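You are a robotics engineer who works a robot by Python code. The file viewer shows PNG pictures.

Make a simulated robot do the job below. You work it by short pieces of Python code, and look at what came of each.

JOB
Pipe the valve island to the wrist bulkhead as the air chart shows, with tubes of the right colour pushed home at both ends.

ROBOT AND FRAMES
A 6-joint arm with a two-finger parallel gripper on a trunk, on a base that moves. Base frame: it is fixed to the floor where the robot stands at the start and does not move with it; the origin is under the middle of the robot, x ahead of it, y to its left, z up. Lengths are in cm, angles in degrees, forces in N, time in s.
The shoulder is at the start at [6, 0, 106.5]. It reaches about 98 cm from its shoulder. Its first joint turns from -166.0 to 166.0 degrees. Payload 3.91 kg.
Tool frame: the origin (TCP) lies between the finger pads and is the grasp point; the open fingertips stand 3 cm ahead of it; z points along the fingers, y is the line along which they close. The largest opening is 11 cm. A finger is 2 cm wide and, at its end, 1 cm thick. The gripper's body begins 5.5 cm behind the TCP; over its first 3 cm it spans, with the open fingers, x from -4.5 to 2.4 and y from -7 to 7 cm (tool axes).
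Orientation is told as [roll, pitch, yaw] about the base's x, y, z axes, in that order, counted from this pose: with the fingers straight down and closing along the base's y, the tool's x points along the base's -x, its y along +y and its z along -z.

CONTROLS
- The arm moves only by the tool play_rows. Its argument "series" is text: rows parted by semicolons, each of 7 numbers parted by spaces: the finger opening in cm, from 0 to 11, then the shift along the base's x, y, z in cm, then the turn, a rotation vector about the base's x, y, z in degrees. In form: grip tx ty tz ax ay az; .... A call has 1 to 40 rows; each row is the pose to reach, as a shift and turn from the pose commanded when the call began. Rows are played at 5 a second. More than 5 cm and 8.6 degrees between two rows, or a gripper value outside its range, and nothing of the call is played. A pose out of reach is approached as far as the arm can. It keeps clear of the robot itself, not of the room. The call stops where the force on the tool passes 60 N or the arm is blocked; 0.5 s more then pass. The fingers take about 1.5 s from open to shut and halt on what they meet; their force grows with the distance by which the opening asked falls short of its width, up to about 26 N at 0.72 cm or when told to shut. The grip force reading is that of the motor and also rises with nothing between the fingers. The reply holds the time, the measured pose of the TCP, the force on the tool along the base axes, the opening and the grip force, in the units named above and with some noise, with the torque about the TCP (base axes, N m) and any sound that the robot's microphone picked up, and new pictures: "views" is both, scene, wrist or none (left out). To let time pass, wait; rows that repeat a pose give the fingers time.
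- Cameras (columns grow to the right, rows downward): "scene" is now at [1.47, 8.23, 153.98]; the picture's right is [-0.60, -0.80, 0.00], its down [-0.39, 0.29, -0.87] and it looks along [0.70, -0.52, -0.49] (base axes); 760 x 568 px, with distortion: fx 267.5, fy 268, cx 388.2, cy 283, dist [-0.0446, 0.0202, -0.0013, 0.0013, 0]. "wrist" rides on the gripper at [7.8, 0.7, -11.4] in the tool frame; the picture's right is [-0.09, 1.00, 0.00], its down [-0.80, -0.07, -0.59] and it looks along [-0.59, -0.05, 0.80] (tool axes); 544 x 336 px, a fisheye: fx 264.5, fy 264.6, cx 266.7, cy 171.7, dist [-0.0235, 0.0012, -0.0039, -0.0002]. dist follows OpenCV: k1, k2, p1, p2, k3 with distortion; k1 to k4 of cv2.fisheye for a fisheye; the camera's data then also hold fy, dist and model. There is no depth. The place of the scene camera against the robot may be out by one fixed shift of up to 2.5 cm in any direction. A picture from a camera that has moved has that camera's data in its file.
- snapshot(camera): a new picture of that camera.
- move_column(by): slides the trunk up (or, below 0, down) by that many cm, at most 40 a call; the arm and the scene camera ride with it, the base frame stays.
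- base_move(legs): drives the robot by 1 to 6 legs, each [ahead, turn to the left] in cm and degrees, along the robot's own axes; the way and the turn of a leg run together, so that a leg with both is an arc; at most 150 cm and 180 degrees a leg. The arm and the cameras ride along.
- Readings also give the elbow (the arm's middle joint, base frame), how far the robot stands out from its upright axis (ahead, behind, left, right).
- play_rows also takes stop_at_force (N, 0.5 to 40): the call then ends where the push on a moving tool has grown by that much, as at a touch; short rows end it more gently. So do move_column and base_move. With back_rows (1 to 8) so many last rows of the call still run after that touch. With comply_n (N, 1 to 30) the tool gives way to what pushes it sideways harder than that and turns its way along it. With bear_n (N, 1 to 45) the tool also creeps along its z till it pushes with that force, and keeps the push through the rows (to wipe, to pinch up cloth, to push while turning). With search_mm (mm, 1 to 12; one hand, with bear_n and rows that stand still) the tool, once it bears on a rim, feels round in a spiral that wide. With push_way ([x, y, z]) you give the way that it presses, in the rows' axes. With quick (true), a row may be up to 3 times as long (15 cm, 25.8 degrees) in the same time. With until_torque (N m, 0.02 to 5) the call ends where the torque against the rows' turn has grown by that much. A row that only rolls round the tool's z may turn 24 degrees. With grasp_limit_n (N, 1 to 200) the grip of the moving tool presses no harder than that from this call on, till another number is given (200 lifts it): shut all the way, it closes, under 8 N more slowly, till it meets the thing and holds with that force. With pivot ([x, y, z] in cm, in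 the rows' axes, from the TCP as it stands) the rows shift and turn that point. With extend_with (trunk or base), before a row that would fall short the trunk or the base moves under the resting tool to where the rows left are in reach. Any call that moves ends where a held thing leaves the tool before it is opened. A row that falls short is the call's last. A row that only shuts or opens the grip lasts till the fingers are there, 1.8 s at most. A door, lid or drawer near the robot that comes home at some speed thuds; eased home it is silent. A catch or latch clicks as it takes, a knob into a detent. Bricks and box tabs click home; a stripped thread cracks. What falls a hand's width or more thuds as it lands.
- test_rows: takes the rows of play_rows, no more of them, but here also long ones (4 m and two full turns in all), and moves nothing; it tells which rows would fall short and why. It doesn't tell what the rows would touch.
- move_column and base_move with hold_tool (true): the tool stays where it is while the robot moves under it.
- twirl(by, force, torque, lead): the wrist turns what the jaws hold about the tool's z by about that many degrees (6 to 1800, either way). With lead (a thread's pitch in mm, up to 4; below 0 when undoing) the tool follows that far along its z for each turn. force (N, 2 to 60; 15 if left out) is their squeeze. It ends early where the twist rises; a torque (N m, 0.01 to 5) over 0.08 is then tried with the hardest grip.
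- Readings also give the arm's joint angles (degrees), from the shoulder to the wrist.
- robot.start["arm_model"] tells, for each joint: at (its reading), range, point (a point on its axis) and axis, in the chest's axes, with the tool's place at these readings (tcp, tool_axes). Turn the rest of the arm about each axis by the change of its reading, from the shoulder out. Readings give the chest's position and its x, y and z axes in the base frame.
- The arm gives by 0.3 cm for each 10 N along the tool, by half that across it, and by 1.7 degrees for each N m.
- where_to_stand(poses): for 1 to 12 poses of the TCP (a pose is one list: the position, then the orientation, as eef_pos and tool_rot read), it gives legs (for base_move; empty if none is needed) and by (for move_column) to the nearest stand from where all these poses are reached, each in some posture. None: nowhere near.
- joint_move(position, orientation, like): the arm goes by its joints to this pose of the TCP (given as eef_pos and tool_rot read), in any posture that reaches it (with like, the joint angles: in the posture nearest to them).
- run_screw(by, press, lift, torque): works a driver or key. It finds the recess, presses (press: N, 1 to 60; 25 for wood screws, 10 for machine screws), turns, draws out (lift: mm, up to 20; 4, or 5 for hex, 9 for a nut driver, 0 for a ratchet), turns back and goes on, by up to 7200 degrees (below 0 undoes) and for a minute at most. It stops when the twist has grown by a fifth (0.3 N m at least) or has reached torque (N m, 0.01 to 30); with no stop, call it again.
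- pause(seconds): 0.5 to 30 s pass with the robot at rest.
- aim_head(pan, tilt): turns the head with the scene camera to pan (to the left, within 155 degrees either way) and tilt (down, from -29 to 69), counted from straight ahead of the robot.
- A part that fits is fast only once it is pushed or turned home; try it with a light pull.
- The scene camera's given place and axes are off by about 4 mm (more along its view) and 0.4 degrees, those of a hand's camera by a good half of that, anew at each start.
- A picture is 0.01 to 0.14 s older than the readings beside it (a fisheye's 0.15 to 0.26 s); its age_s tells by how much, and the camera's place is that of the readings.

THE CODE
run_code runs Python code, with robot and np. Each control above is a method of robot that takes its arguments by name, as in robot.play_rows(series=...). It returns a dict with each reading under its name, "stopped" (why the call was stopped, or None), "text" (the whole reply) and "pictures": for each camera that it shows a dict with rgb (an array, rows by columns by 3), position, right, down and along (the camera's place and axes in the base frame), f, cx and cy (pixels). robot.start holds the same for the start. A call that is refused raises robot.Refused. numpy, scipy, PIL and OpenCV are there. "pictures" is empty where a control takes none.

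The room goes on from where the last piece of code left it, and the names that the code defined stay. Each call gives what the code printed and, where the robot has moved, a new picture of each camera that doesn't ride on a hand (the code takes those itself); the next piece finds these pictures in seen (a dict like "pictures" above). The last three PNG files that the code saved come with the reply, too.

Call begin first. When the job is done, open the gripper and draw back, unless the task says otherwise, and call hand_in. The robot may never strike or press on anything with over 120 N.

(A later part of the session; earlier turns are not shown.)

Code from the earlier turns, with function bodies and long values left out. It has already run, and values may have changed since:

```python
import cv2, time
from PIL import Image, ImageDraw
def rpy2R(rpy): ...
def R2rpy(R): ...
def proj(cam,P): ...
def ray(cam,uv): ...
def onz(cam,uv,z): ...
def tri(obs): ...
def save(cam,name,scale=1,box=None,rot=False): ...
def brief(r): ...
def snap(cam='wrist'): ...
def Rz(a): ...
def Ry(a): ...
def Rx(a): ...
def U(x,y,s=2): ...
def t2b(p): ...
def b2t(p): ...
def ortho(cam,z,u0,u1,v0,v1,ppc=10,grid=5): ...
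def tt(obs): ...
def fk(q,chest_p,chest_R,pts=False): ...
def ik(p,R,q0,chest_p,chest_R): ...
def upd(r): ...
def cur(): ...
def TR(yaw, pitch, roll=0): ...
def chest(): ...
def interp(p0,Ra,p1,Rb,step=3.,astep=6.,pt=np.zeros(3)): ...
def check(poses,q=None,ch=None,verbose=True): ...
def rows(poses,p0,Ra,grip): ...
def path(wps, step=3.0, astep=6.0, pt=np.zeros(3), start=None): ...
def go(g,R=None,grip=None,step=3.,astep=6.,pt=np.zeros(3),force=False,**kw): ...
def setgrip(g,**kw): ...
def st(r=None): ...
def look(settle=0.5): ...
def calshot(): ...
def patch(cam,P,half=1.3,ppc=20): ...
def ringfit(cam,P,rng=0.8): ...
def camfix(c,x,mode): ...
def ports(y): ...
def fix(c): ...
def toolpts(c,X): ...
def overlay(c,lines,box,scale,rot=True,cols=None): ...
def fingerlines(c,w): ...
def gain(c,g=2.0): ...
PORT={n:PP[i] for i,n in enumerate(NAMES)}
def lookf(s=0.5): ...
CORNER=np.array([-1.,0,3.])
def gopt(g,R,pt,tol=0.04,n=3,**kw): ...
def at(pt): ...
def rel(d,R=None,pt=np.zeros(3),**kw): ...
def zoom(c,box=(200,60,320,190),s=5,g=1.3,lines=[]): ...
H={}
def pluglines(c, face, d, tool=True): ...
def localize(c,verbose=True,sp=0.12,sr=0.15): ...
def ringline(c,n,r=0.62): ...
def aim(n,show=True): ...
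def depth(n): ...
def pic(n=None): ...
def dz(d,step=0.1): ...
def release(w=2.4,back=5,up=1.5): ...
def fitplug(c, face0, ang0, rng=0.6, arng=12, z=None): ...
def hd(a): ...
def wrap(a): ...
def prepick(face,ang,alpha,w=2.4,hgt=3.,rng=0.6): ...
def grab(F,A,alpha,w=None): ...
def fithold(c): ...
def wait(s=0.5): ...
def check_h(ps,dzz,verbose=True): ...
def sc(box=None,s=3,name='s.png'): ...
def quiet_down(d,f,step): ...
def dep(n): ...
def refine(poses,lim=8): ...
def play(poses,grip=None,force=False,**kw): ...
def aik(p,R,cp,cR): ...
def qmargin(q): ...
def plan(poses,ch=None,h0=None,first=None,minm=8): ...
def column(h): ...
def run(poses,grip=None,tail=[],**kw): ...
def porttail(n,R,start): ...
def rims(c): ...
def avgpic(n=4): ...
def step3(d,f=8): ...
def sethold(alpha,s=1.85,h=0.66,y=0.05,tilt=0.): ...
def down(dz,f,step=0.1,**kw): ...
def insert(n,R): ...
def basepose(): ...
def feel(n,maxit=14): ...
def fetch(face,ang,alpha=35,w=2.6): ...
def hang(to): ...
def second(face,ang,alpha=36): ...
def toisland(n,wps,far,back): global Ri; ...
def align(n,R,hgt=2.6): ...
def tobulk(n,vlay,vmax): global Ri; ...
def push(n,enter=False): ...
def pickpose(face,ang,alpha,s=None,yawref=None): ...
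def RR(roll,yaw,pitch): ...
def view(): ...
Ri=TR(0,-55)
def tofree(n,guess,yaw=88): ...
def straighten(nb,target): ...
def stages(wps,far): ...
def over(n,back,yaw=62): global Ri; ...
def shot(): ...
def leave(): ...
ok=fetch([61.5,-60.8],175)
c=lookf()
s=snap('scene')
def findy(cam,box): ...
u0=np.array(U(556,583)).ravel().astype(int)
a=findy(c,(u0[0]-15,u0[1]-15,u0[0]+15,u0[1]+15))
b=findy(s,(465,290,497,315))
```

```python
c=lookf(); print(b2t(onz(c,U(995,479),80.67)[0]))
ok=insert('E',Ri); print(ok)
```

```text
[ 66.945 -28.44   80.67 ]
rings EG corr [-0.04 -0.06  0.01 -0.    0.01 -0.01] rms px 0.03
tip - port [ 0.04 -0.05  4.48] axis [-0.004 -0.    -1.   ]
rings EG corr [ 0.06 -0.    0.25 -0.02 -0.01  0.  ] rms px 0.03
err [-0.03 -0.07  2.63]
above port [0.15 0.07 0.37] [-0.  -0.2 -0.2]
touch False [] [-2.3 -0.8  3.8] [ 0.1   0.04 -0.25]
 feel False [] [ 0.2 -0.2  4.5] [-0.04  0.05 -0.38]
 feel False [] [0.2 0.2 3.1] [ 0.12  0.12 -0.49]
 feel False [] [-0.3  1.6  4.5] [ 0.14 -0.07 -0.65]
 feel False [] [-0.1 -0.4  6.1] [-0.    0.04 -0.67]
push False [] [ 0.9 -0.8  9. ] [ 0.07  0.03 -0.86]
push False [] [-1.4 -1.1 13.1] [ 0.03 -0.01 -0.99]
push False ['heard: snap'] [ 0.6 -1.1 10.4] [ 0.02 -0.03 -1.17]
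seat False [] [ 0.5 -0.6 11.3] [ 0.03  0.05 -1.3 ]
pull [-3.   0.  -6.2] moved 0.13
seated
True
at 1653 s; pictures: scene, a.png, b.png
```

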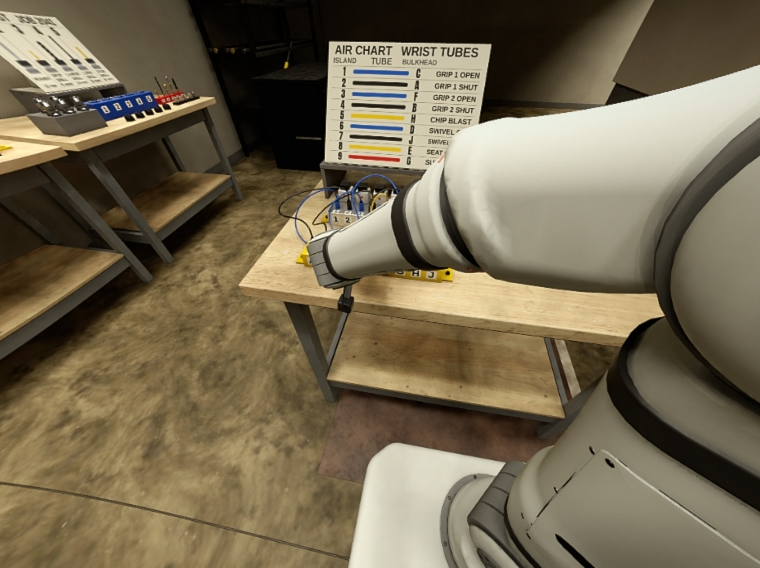

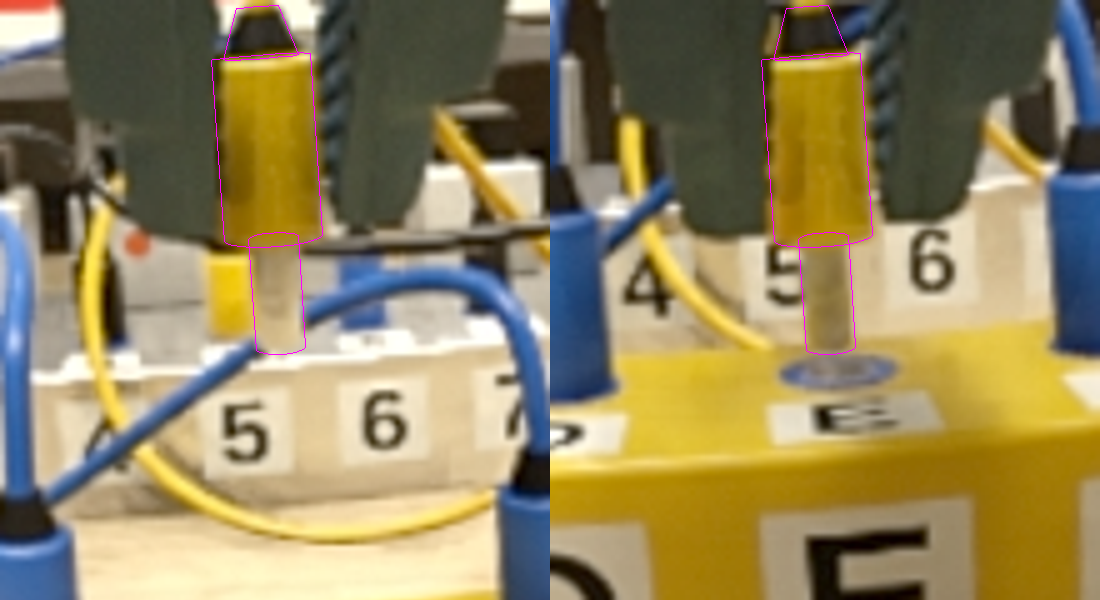

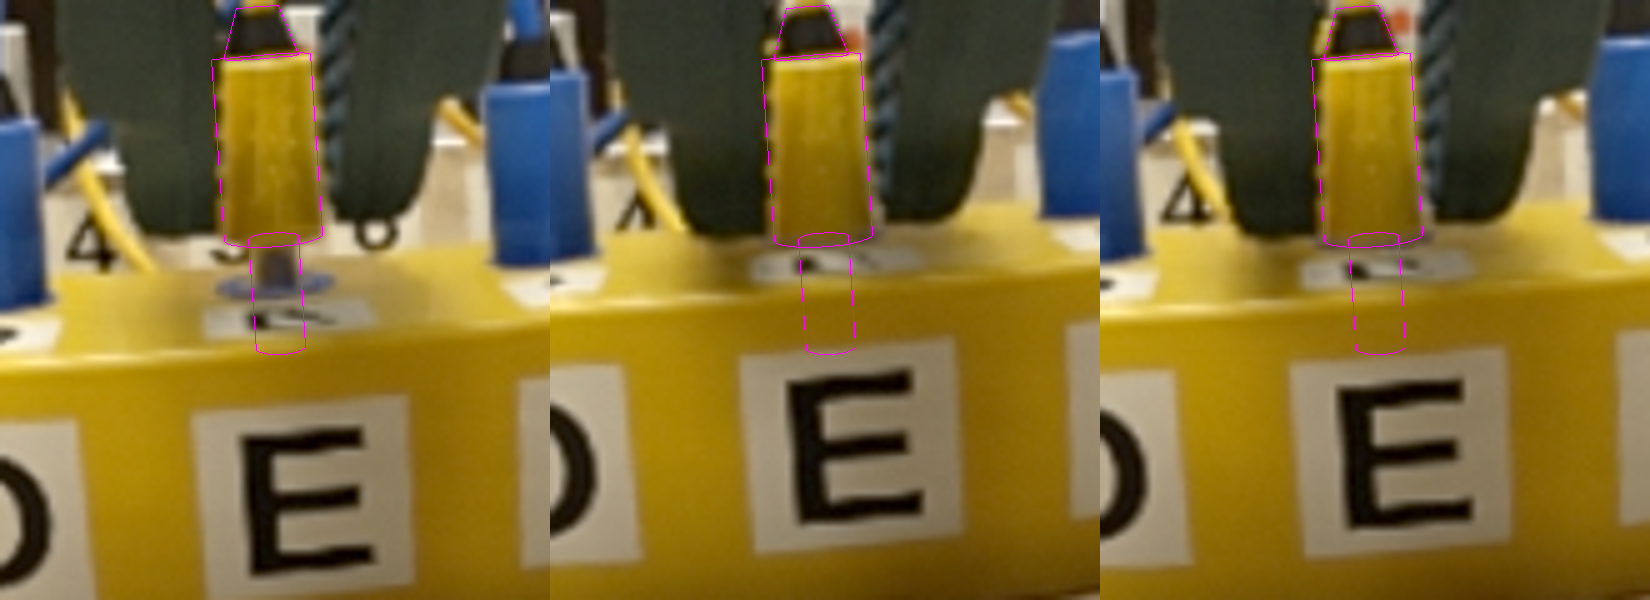

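```python
def tofree2(n,guess,yaw=88):
    release(2.1,3,3.5); vp=PORT[n][1]
    run(path([([53.5,vp,101],TR(0,-28))],2,5,CORNER)); c=lookf(); save(c,'b.png',2,rot=True)
    ps=path([([58,min(vp-8,(vp+guess[1])/2),104],TR(50,0)),([guess[0],guess[1],100],TR(yaw,15)),([guess[0],guess[1]+1,92],TR(yaw,25))],2.5,6,CORNER); run(ps,grip=4)
    c=lookf(); u,v=round(guess[0]),round(guess[1]); ortho(c,80.65,u-10,u+10,v-12,v+12,35,1).save('c.png')
tofree2('E',[67,-28.5]); sc()
```

```text
t 1656.1 p [52.27  2.49 90.  ] rpy [ -0.6 -55.    0.5] F [-0.3 -0.2 -0.5] T [0.   0.   0.02] w 2.07 0.0 q [-54.5, -2.8, 0.0, 127.3, -73.0, 44.4, 105.4] stop None
  >> joints allow a turn about the tool's z of: [60.0, -270.0]
plan [80] cost 0.0 margin 23
plan [80] cost 0.7 margin 17
at 1666 s; pictures: scene, b.png, c.png, s.png
```

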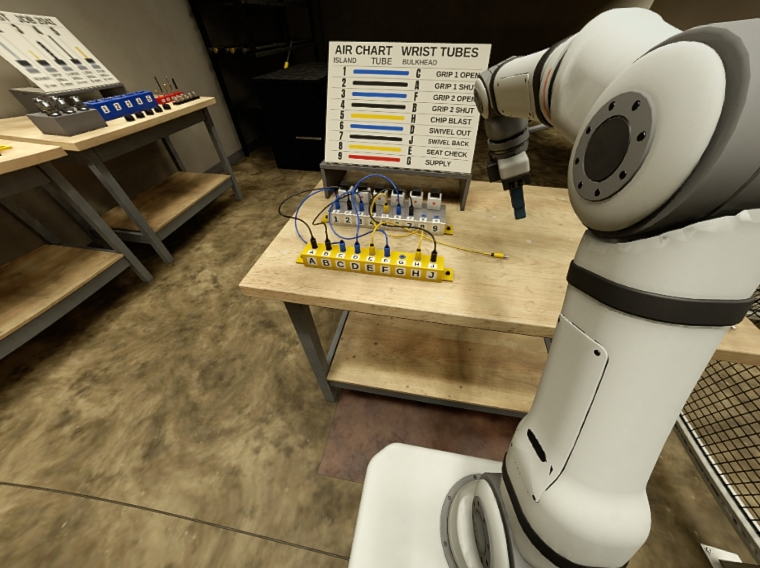

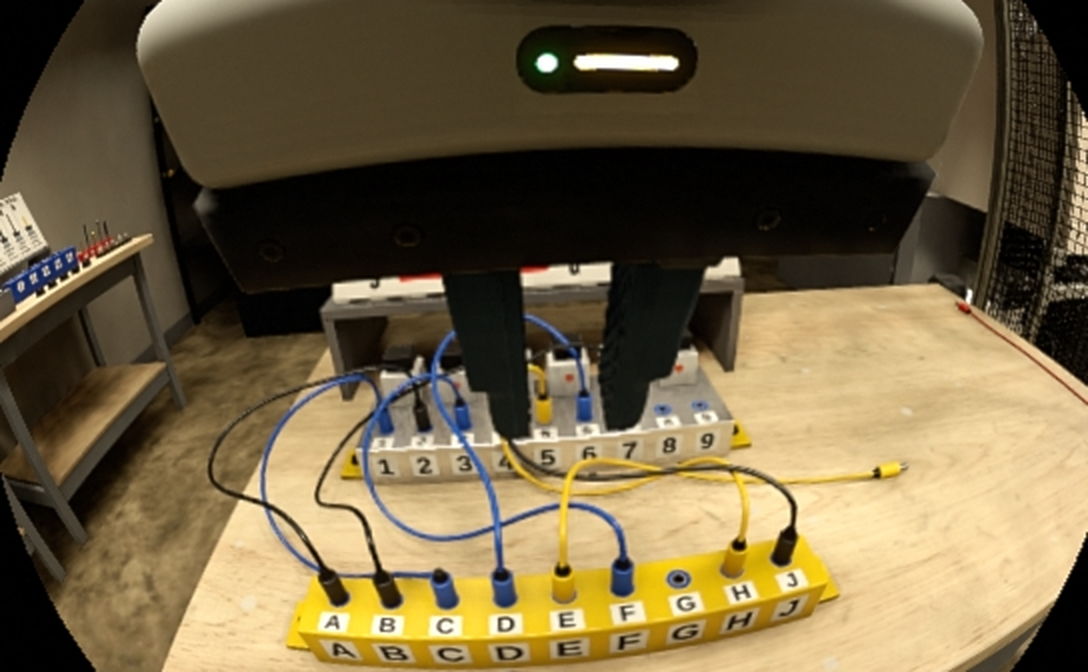

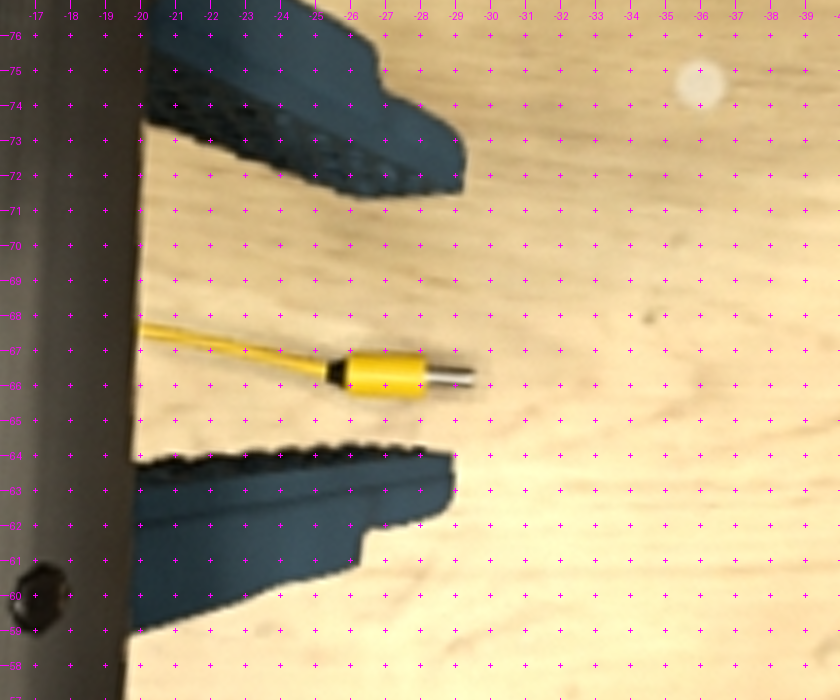

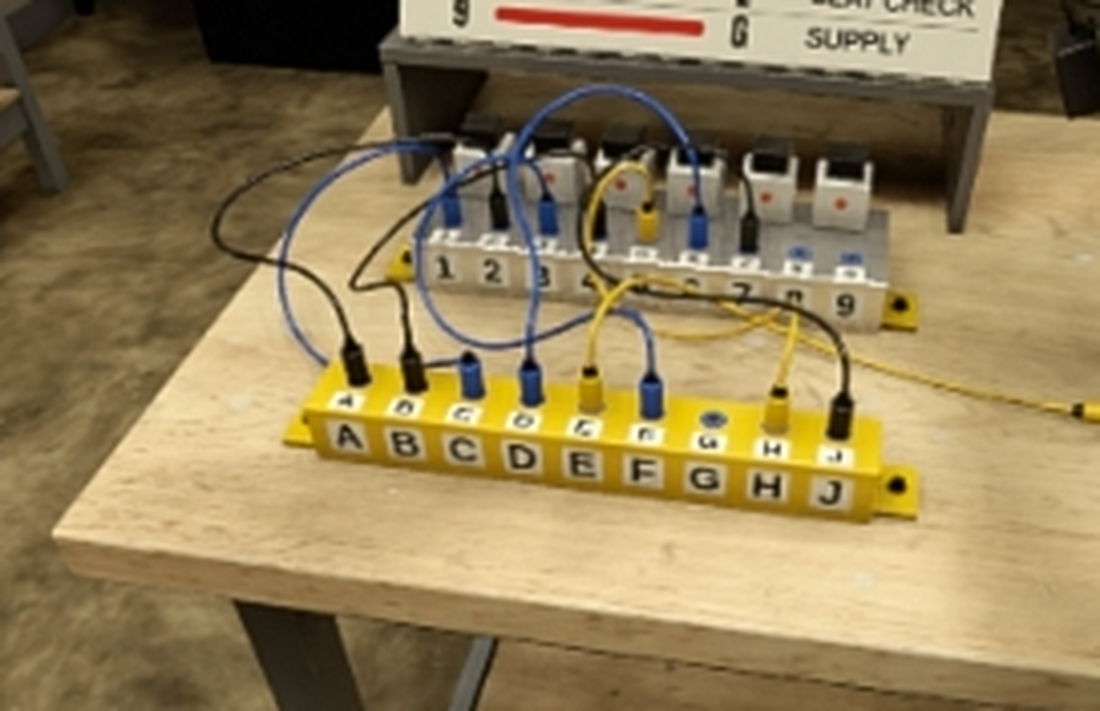

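```python
ok=second([66.3,-28.15],-92,35); print(ok); sc()
```

```text
plug face [ 66.19 -28.25  80.67] ang -92.2 score 73
plug face [ 66.19 -28.33  80.67] ang -92.8 score 88
touch z 79.88
t 1677.1 p [ 66.23 -25.46  83.11] rpy [ 0.5 35.1 88.2] F [-0.1  0.1  0.4] T [-0.01  0.04 -0.03] w 1.14 25.7 q [-13.1, 22.5, 0.0, 97.5, -35.1, 74.1, -60.8] stop None
hold s 1.87 (planned 1.89) score 74
hold s 1.87 (planned 1.87) score 69
True
at 1679 s; pictures: scene, a.png, s.png
```

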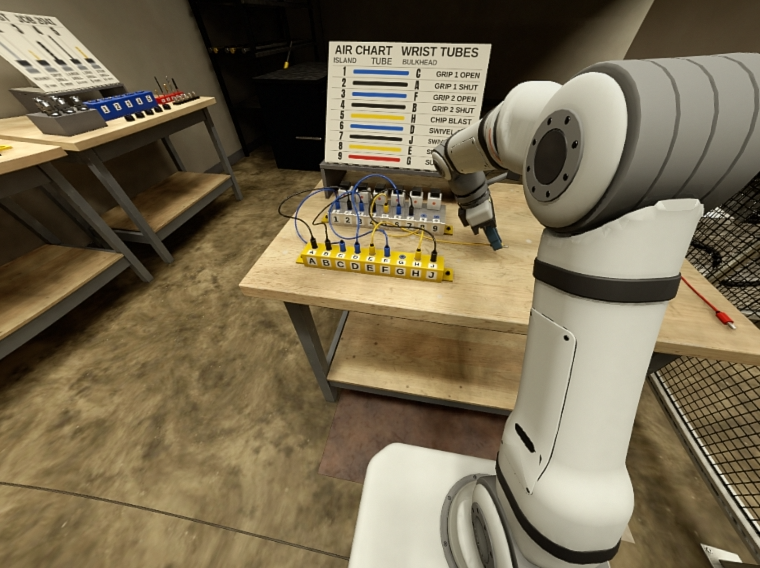

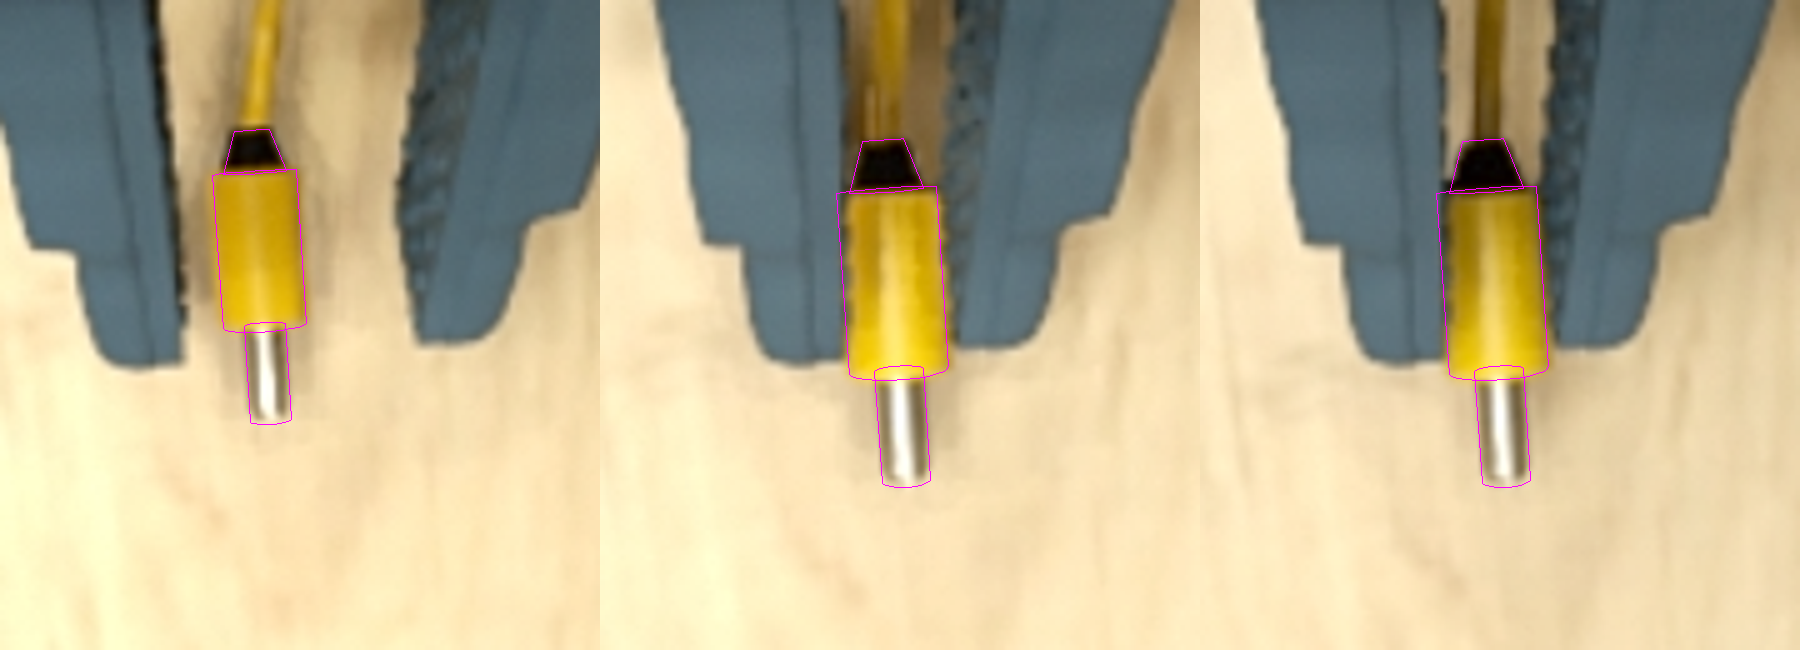

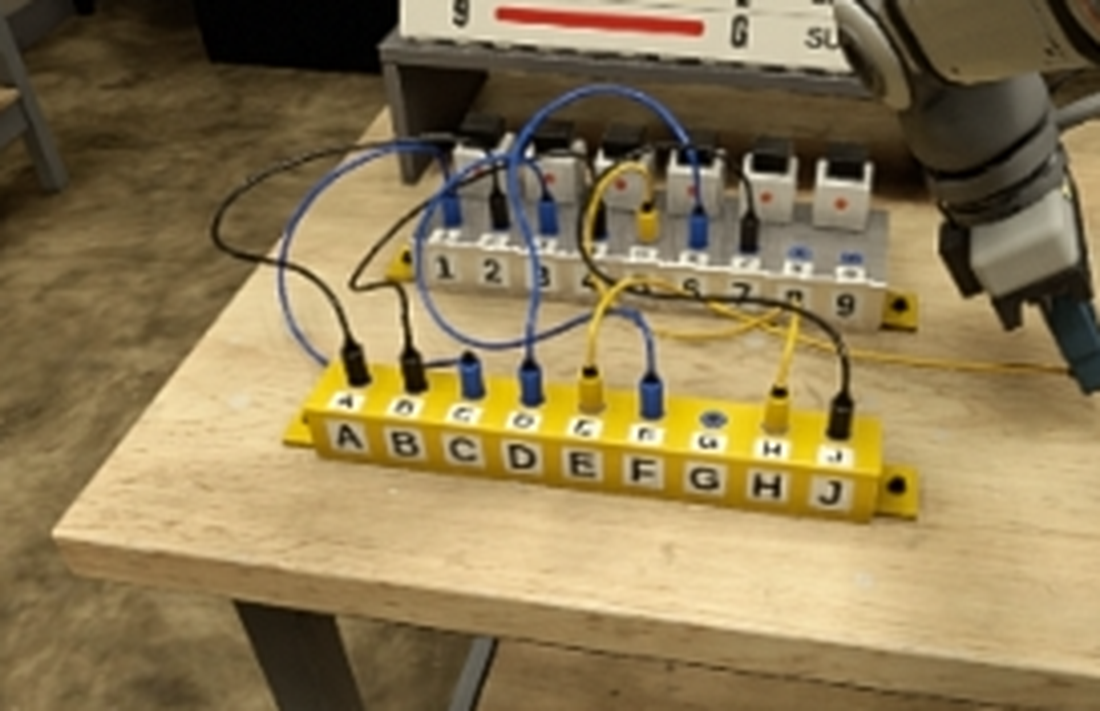

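```python
zs=[]
for wp in [([68,-22,96],TR(88,12)),([74,-11,105],TR(100,-25)),([78.5,-1,105.5],TR(106,-45)),([78,8,103],TR(106,-52))]:
    r=run(path([wp],1.2,4,H['tip'])); wait(0.5); st(); shot()
Image.fromarray(np.hstack(zs)).resize((1800,750)).save('d.png'); sc((270,110,470,310))
```

```text
plan [80] cost 0.0 margin 22
t 1682.8 p [ 68.14 -19.11  99.73] rpy [-0.2 12.1 87.9] F [-0.  -0.1  0.2] T [-0.01  0.03  0.  ] w 1.14 26.3 q [-11.5, 19.4, 0.0, 70.8, -11.9, 92.5, -76.6] stop None
plan [92] cost 3.4 margin 22
t 1689.1 p [ 73.9  -11.13 109.85] rpy [  0.  -25.2  99.8] F [-0.5 -0.5  0.2] T [ 0.    0.02 -0.02] w 1.14 26.0 q [-5.7, 30.1, 0.0, 58.8, 25.1, 92.8, -93.3] stop None
plan [91] cost 0.9 margin 12
t 1692.6 p [ 79.19  -2.3  110.06] rpy [  0.3 -45.1 105.9] F [-0.1 -0.3 -0. ] T [-0.01  0.03 -0.02] w 1.14 25.6 q [-7.8, 48.4, 0.0, 32.7, 45.8, 102.3, -89.4] stop None
plan [91] cost 1.1 margin 12
t 1695.7 p [ 78.65   5.74 107.32] rpy [ -0.1 -52.2 105.9] F [-0.   0.4 -0.2] T [-0.01  0.04  0.02] w 1.14 26.2 q [-13.1, 48.5, 0.0, 39.9, 52.1, 93.1, -90.5] stop None
at 1696 s; pictures: scene, d.png, s.png
```

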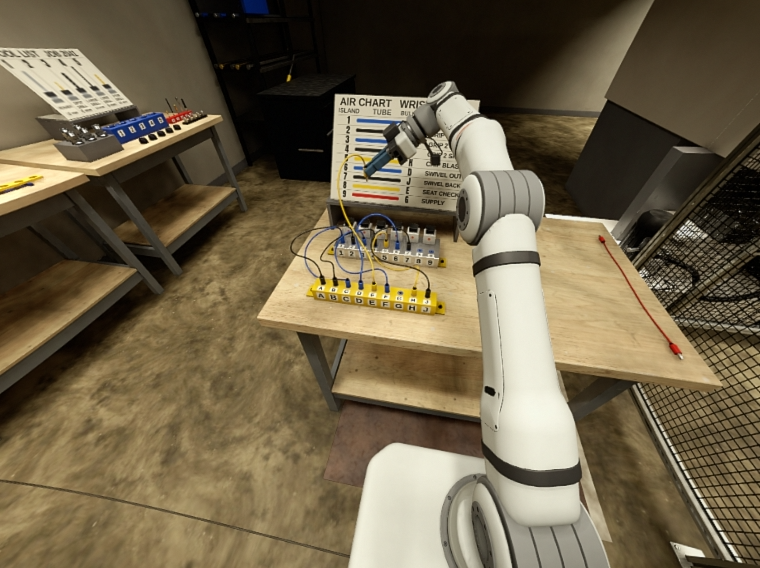

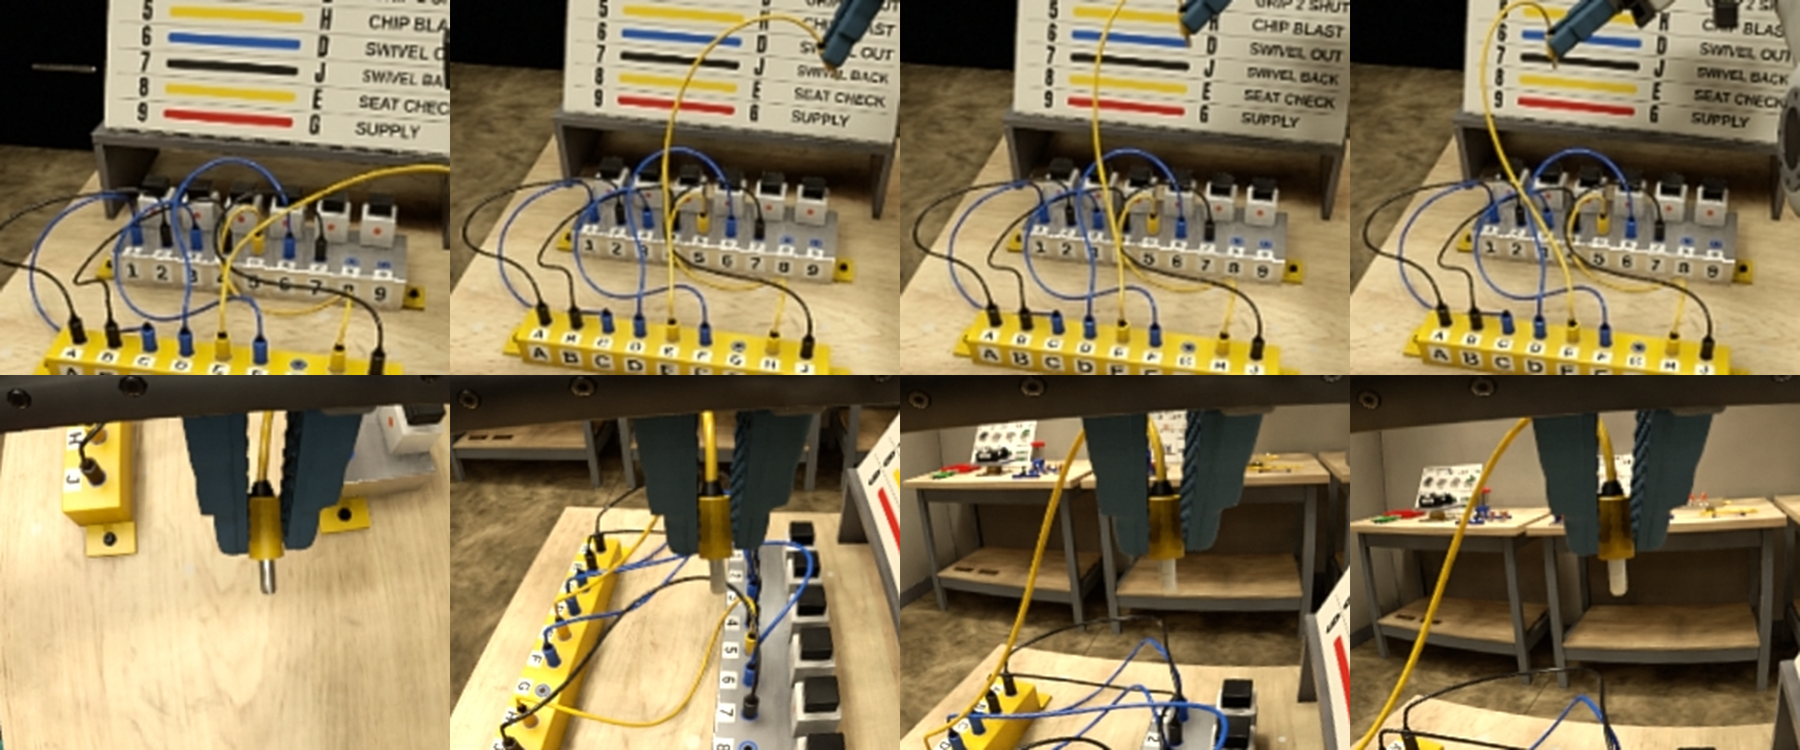

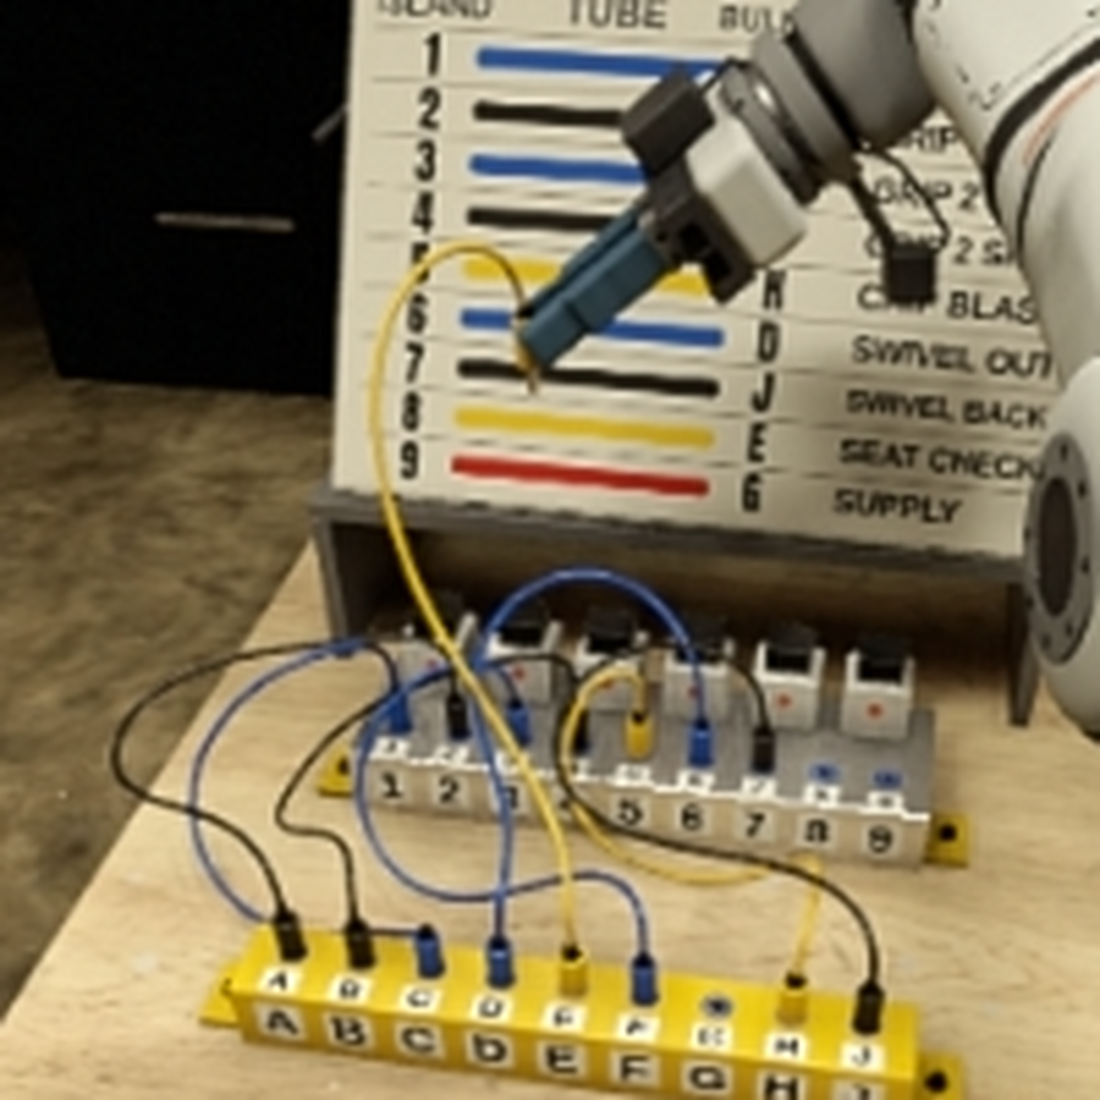

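```python
over('8',[77,-2,101])
```

```text
plan [91] cost 0.0 margin 26
t 1701.3 p [74.47 -9.84 92.63] rpy [  0.2 -54.9  62.1] F [0.2 0.1 0. ] T [ 0.01  0.03 -0.04] w 1.14 25.7 q [-0.9, 25.7, 0.0, 105.0, 75.8, 47.7, -115.8] stop None
rings 89 corr [ 0.07 -0.01  0.05 -0.   -0.01 -0.  ] rms px 0.03
tip - port [-0.05  0.02  4.43] axis [-0.003 -0.002 -1.   ]
at 1702 s; pictures: scene, b.png, s.png, a.png
```

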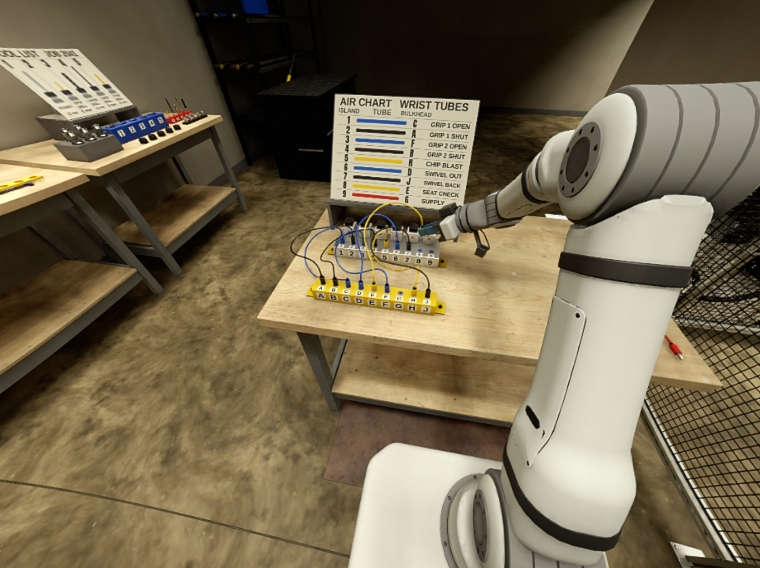

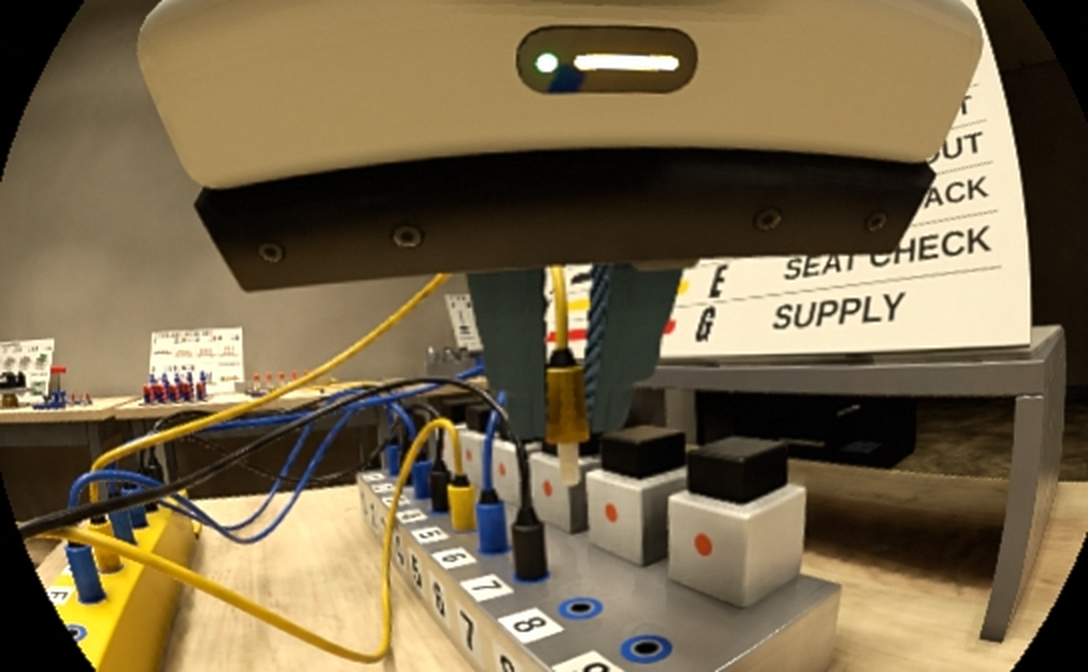

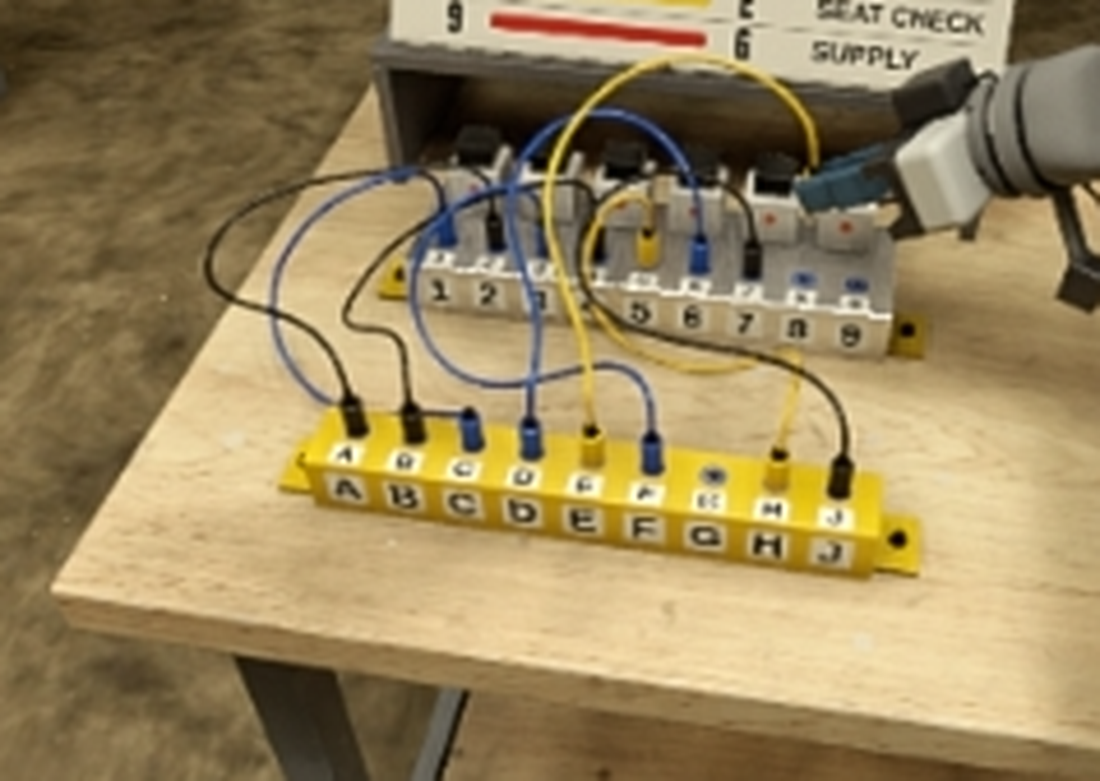

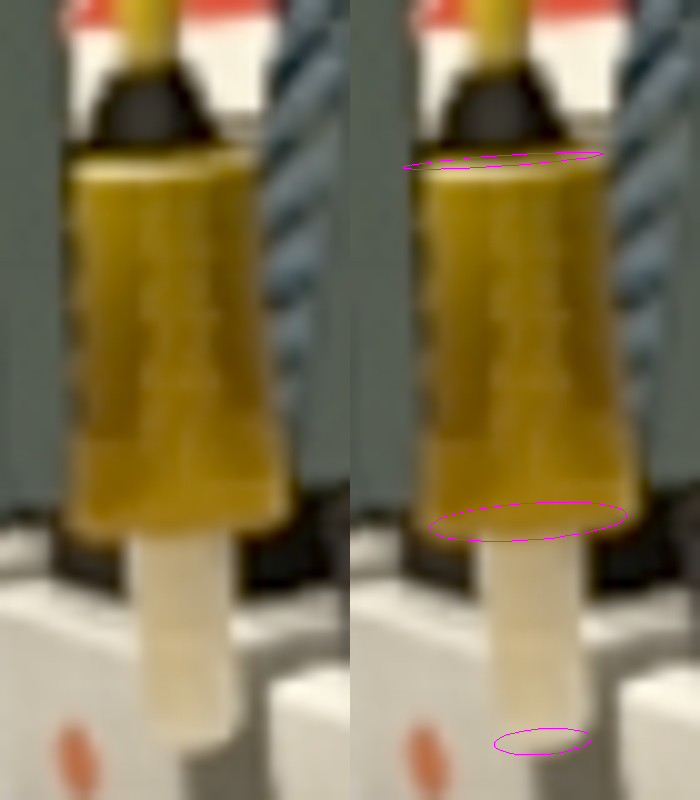

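```python
ok=insert('8',Ri); print(ok)
```

```text
rings 89 corr [ 0.08 -0.    0.05 -0.   -0.02 -0.  ] rms px 0.03
tip - port [-0.04  0.03  4.43] axis [-0.003 -0.002 -1.   ]
rings 89 corr [-0.05  0.03 -0.03 -0.01  0.01  0.  ] rms px 0.05
err [-0.03  0.04  2.76]
above port [-0.08  0.06  0.3 ] [ 0.1 -0.2  0. ]
touch False [] [ 1.4 -0.8  1.2] [-0.02  0.   -0.33]
 feel False [] [0.1 0.3 4. ] [-0.07 -0.09 -0.63]
 feel False [] [0.4 0.  3.9] [-0.07 -0.09 -0.63]
 feel False [] [ 0.  -0.   4.8] [-0.07 -0.09 -0.68]
 feel False [] [0.4 0.2 3.2] [-0.09 -0.   -0.72]
 feel False [] [ 0.9 -1.9  6.8] [ 0.01 -0.13 -0.98]
push False [] [0.2 0.3 9.4] [-0.07 -0.05 -1.1 ]
push False [] [ 0.5  0.3 11.3] [-0.   -0.05 -1.1 ]
push False ['heard: snap'] [0.2 0.6 9.9] [-0.05 -0.07 -1.5 ]
seat False [] [ 0.5 -1.5 10.8] [-0.09 -0.08 -1.43]
pull [-1.6 -1.3 -6.1] moved 0.01
seated
True
at 1737 s; pictures: scene, a.png, b.png
```

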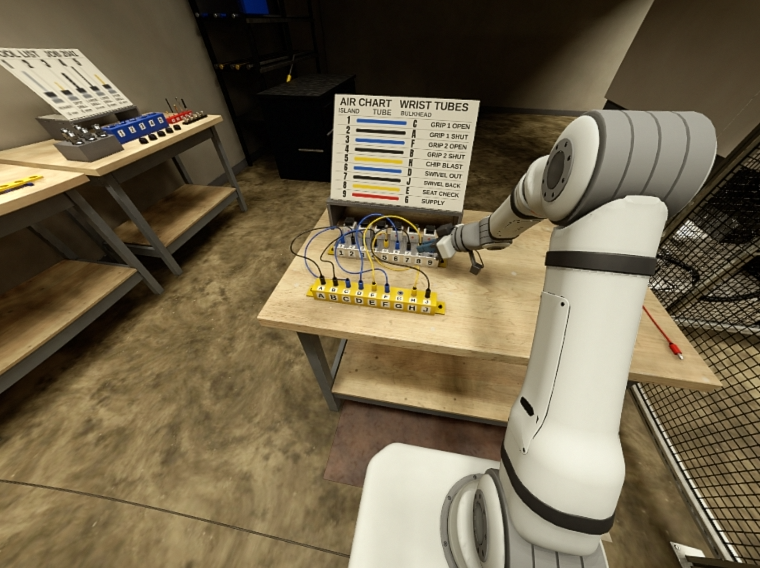

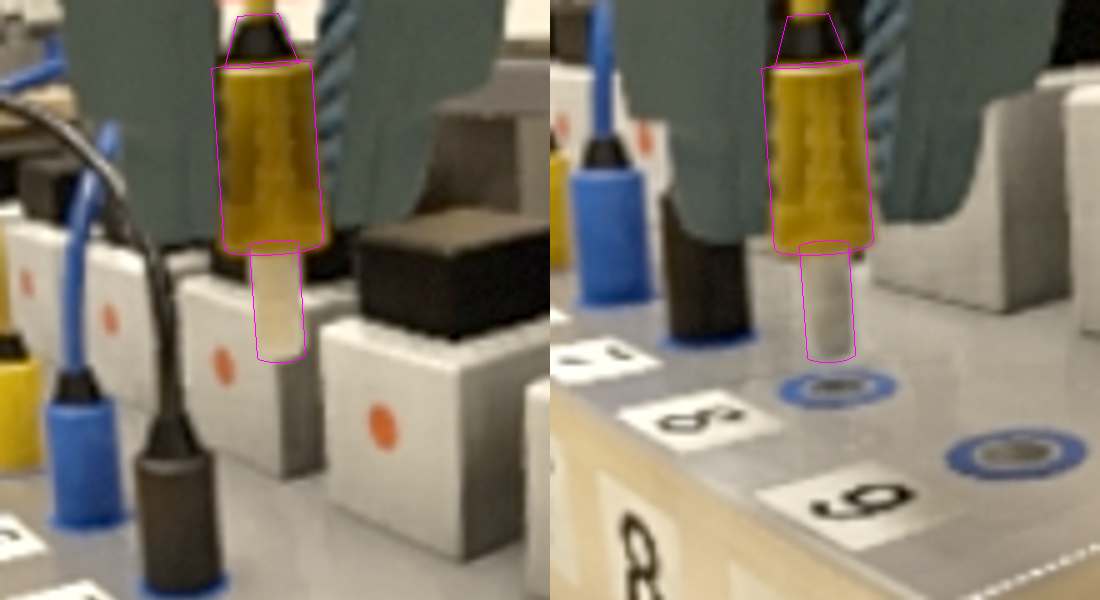

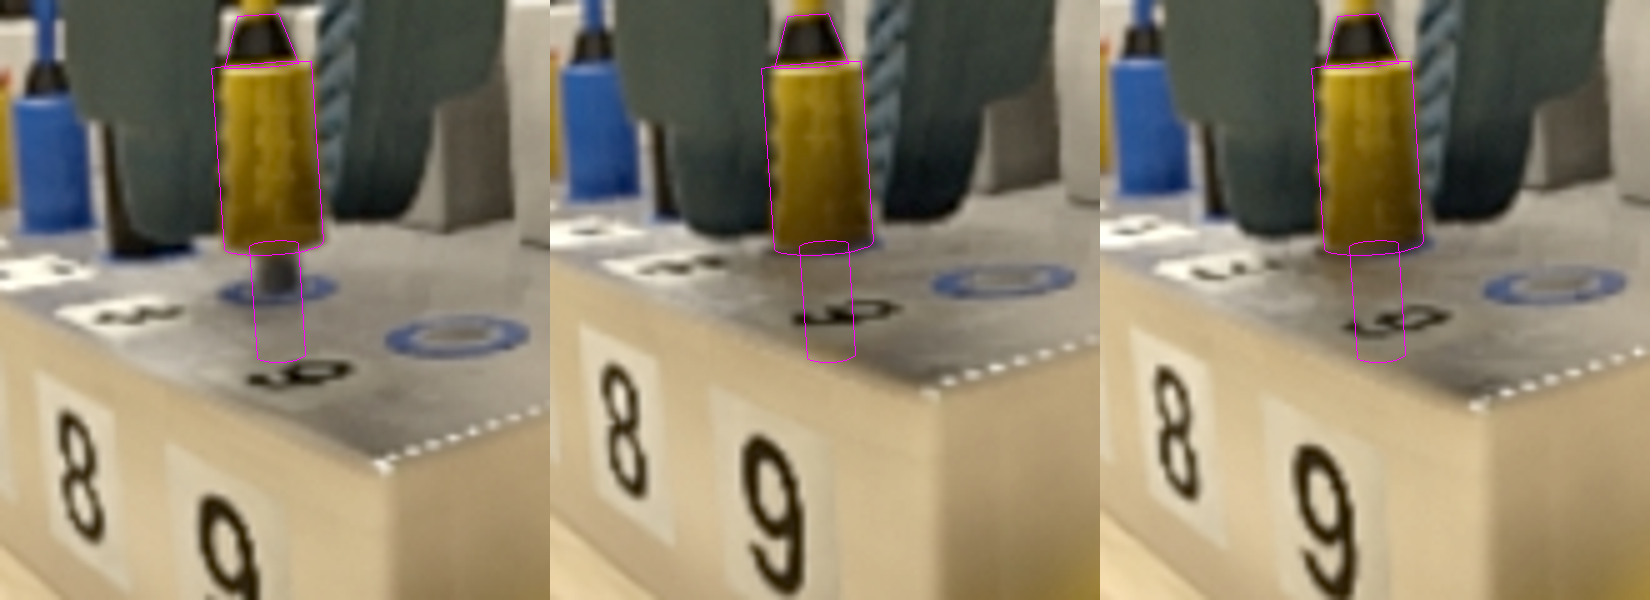

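```python
c=leave(); sc()
```

```text
t 1739.8 p [ 73.11 -12.63  90.85] rpy [  0.  -54.8  62.1] F [ 0.5 -0.3 -0.6] T [0.02 0.03 0.  ] w 2.24 0.0 q [2.2, 25.7, 0.0, 108.6, 77.4, 49.1, -121.4] stop None
  >> joints allow a turn about the tool's z of: [290.0, -50.0]
plan [91] cost 0.0 margin 38
at 1746 s; pictures: scene, c.png, s.png
```

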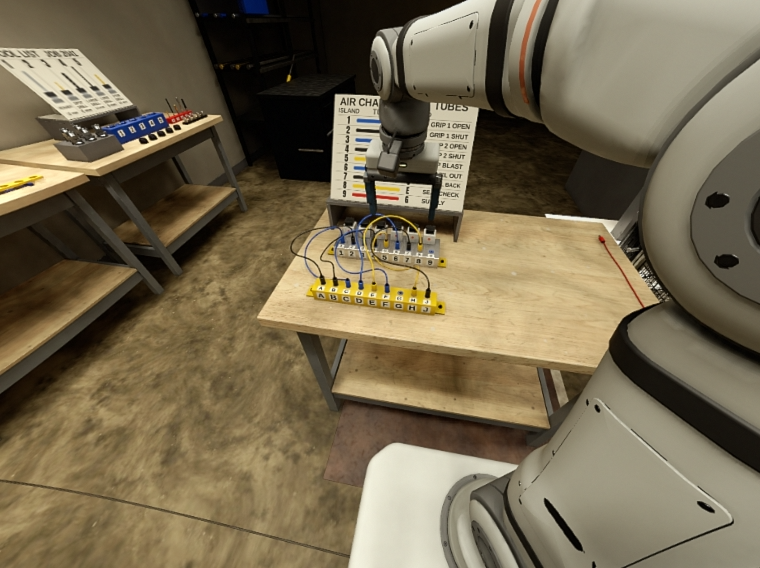

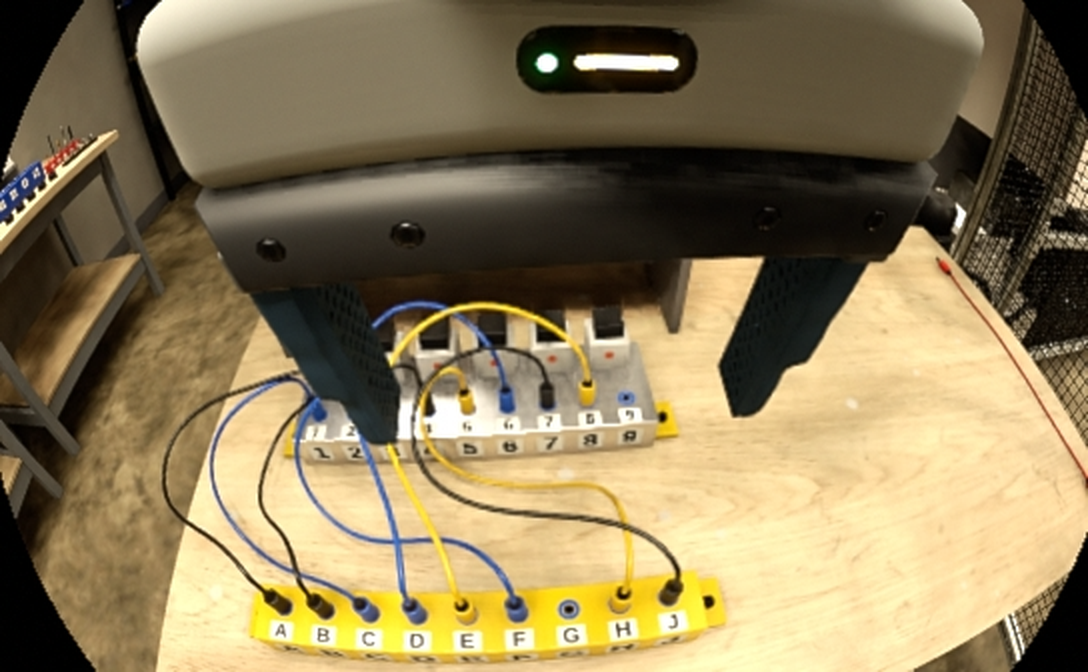

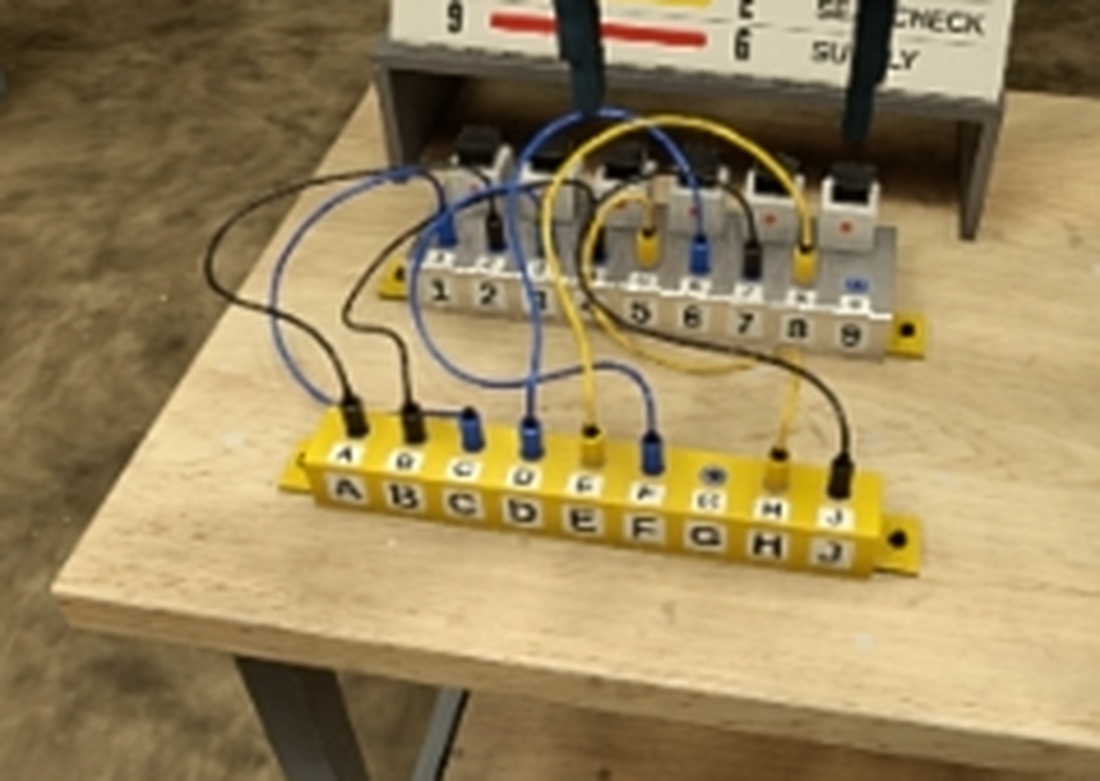

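```python
run(path([([58,-35,108],TR(0,0)),([56,-55,106],TR(0,5))],3,6,CORNER),grip=3)
c=lookf(); save(c,'b.png',2,rot=True); ortho(c,0,20,200,-200,-20,5,10).save('c.png')
```

```text
plan [91] cost 0.0 margin 26
at 1751 s; pictures: scene, b.png, c.png
```

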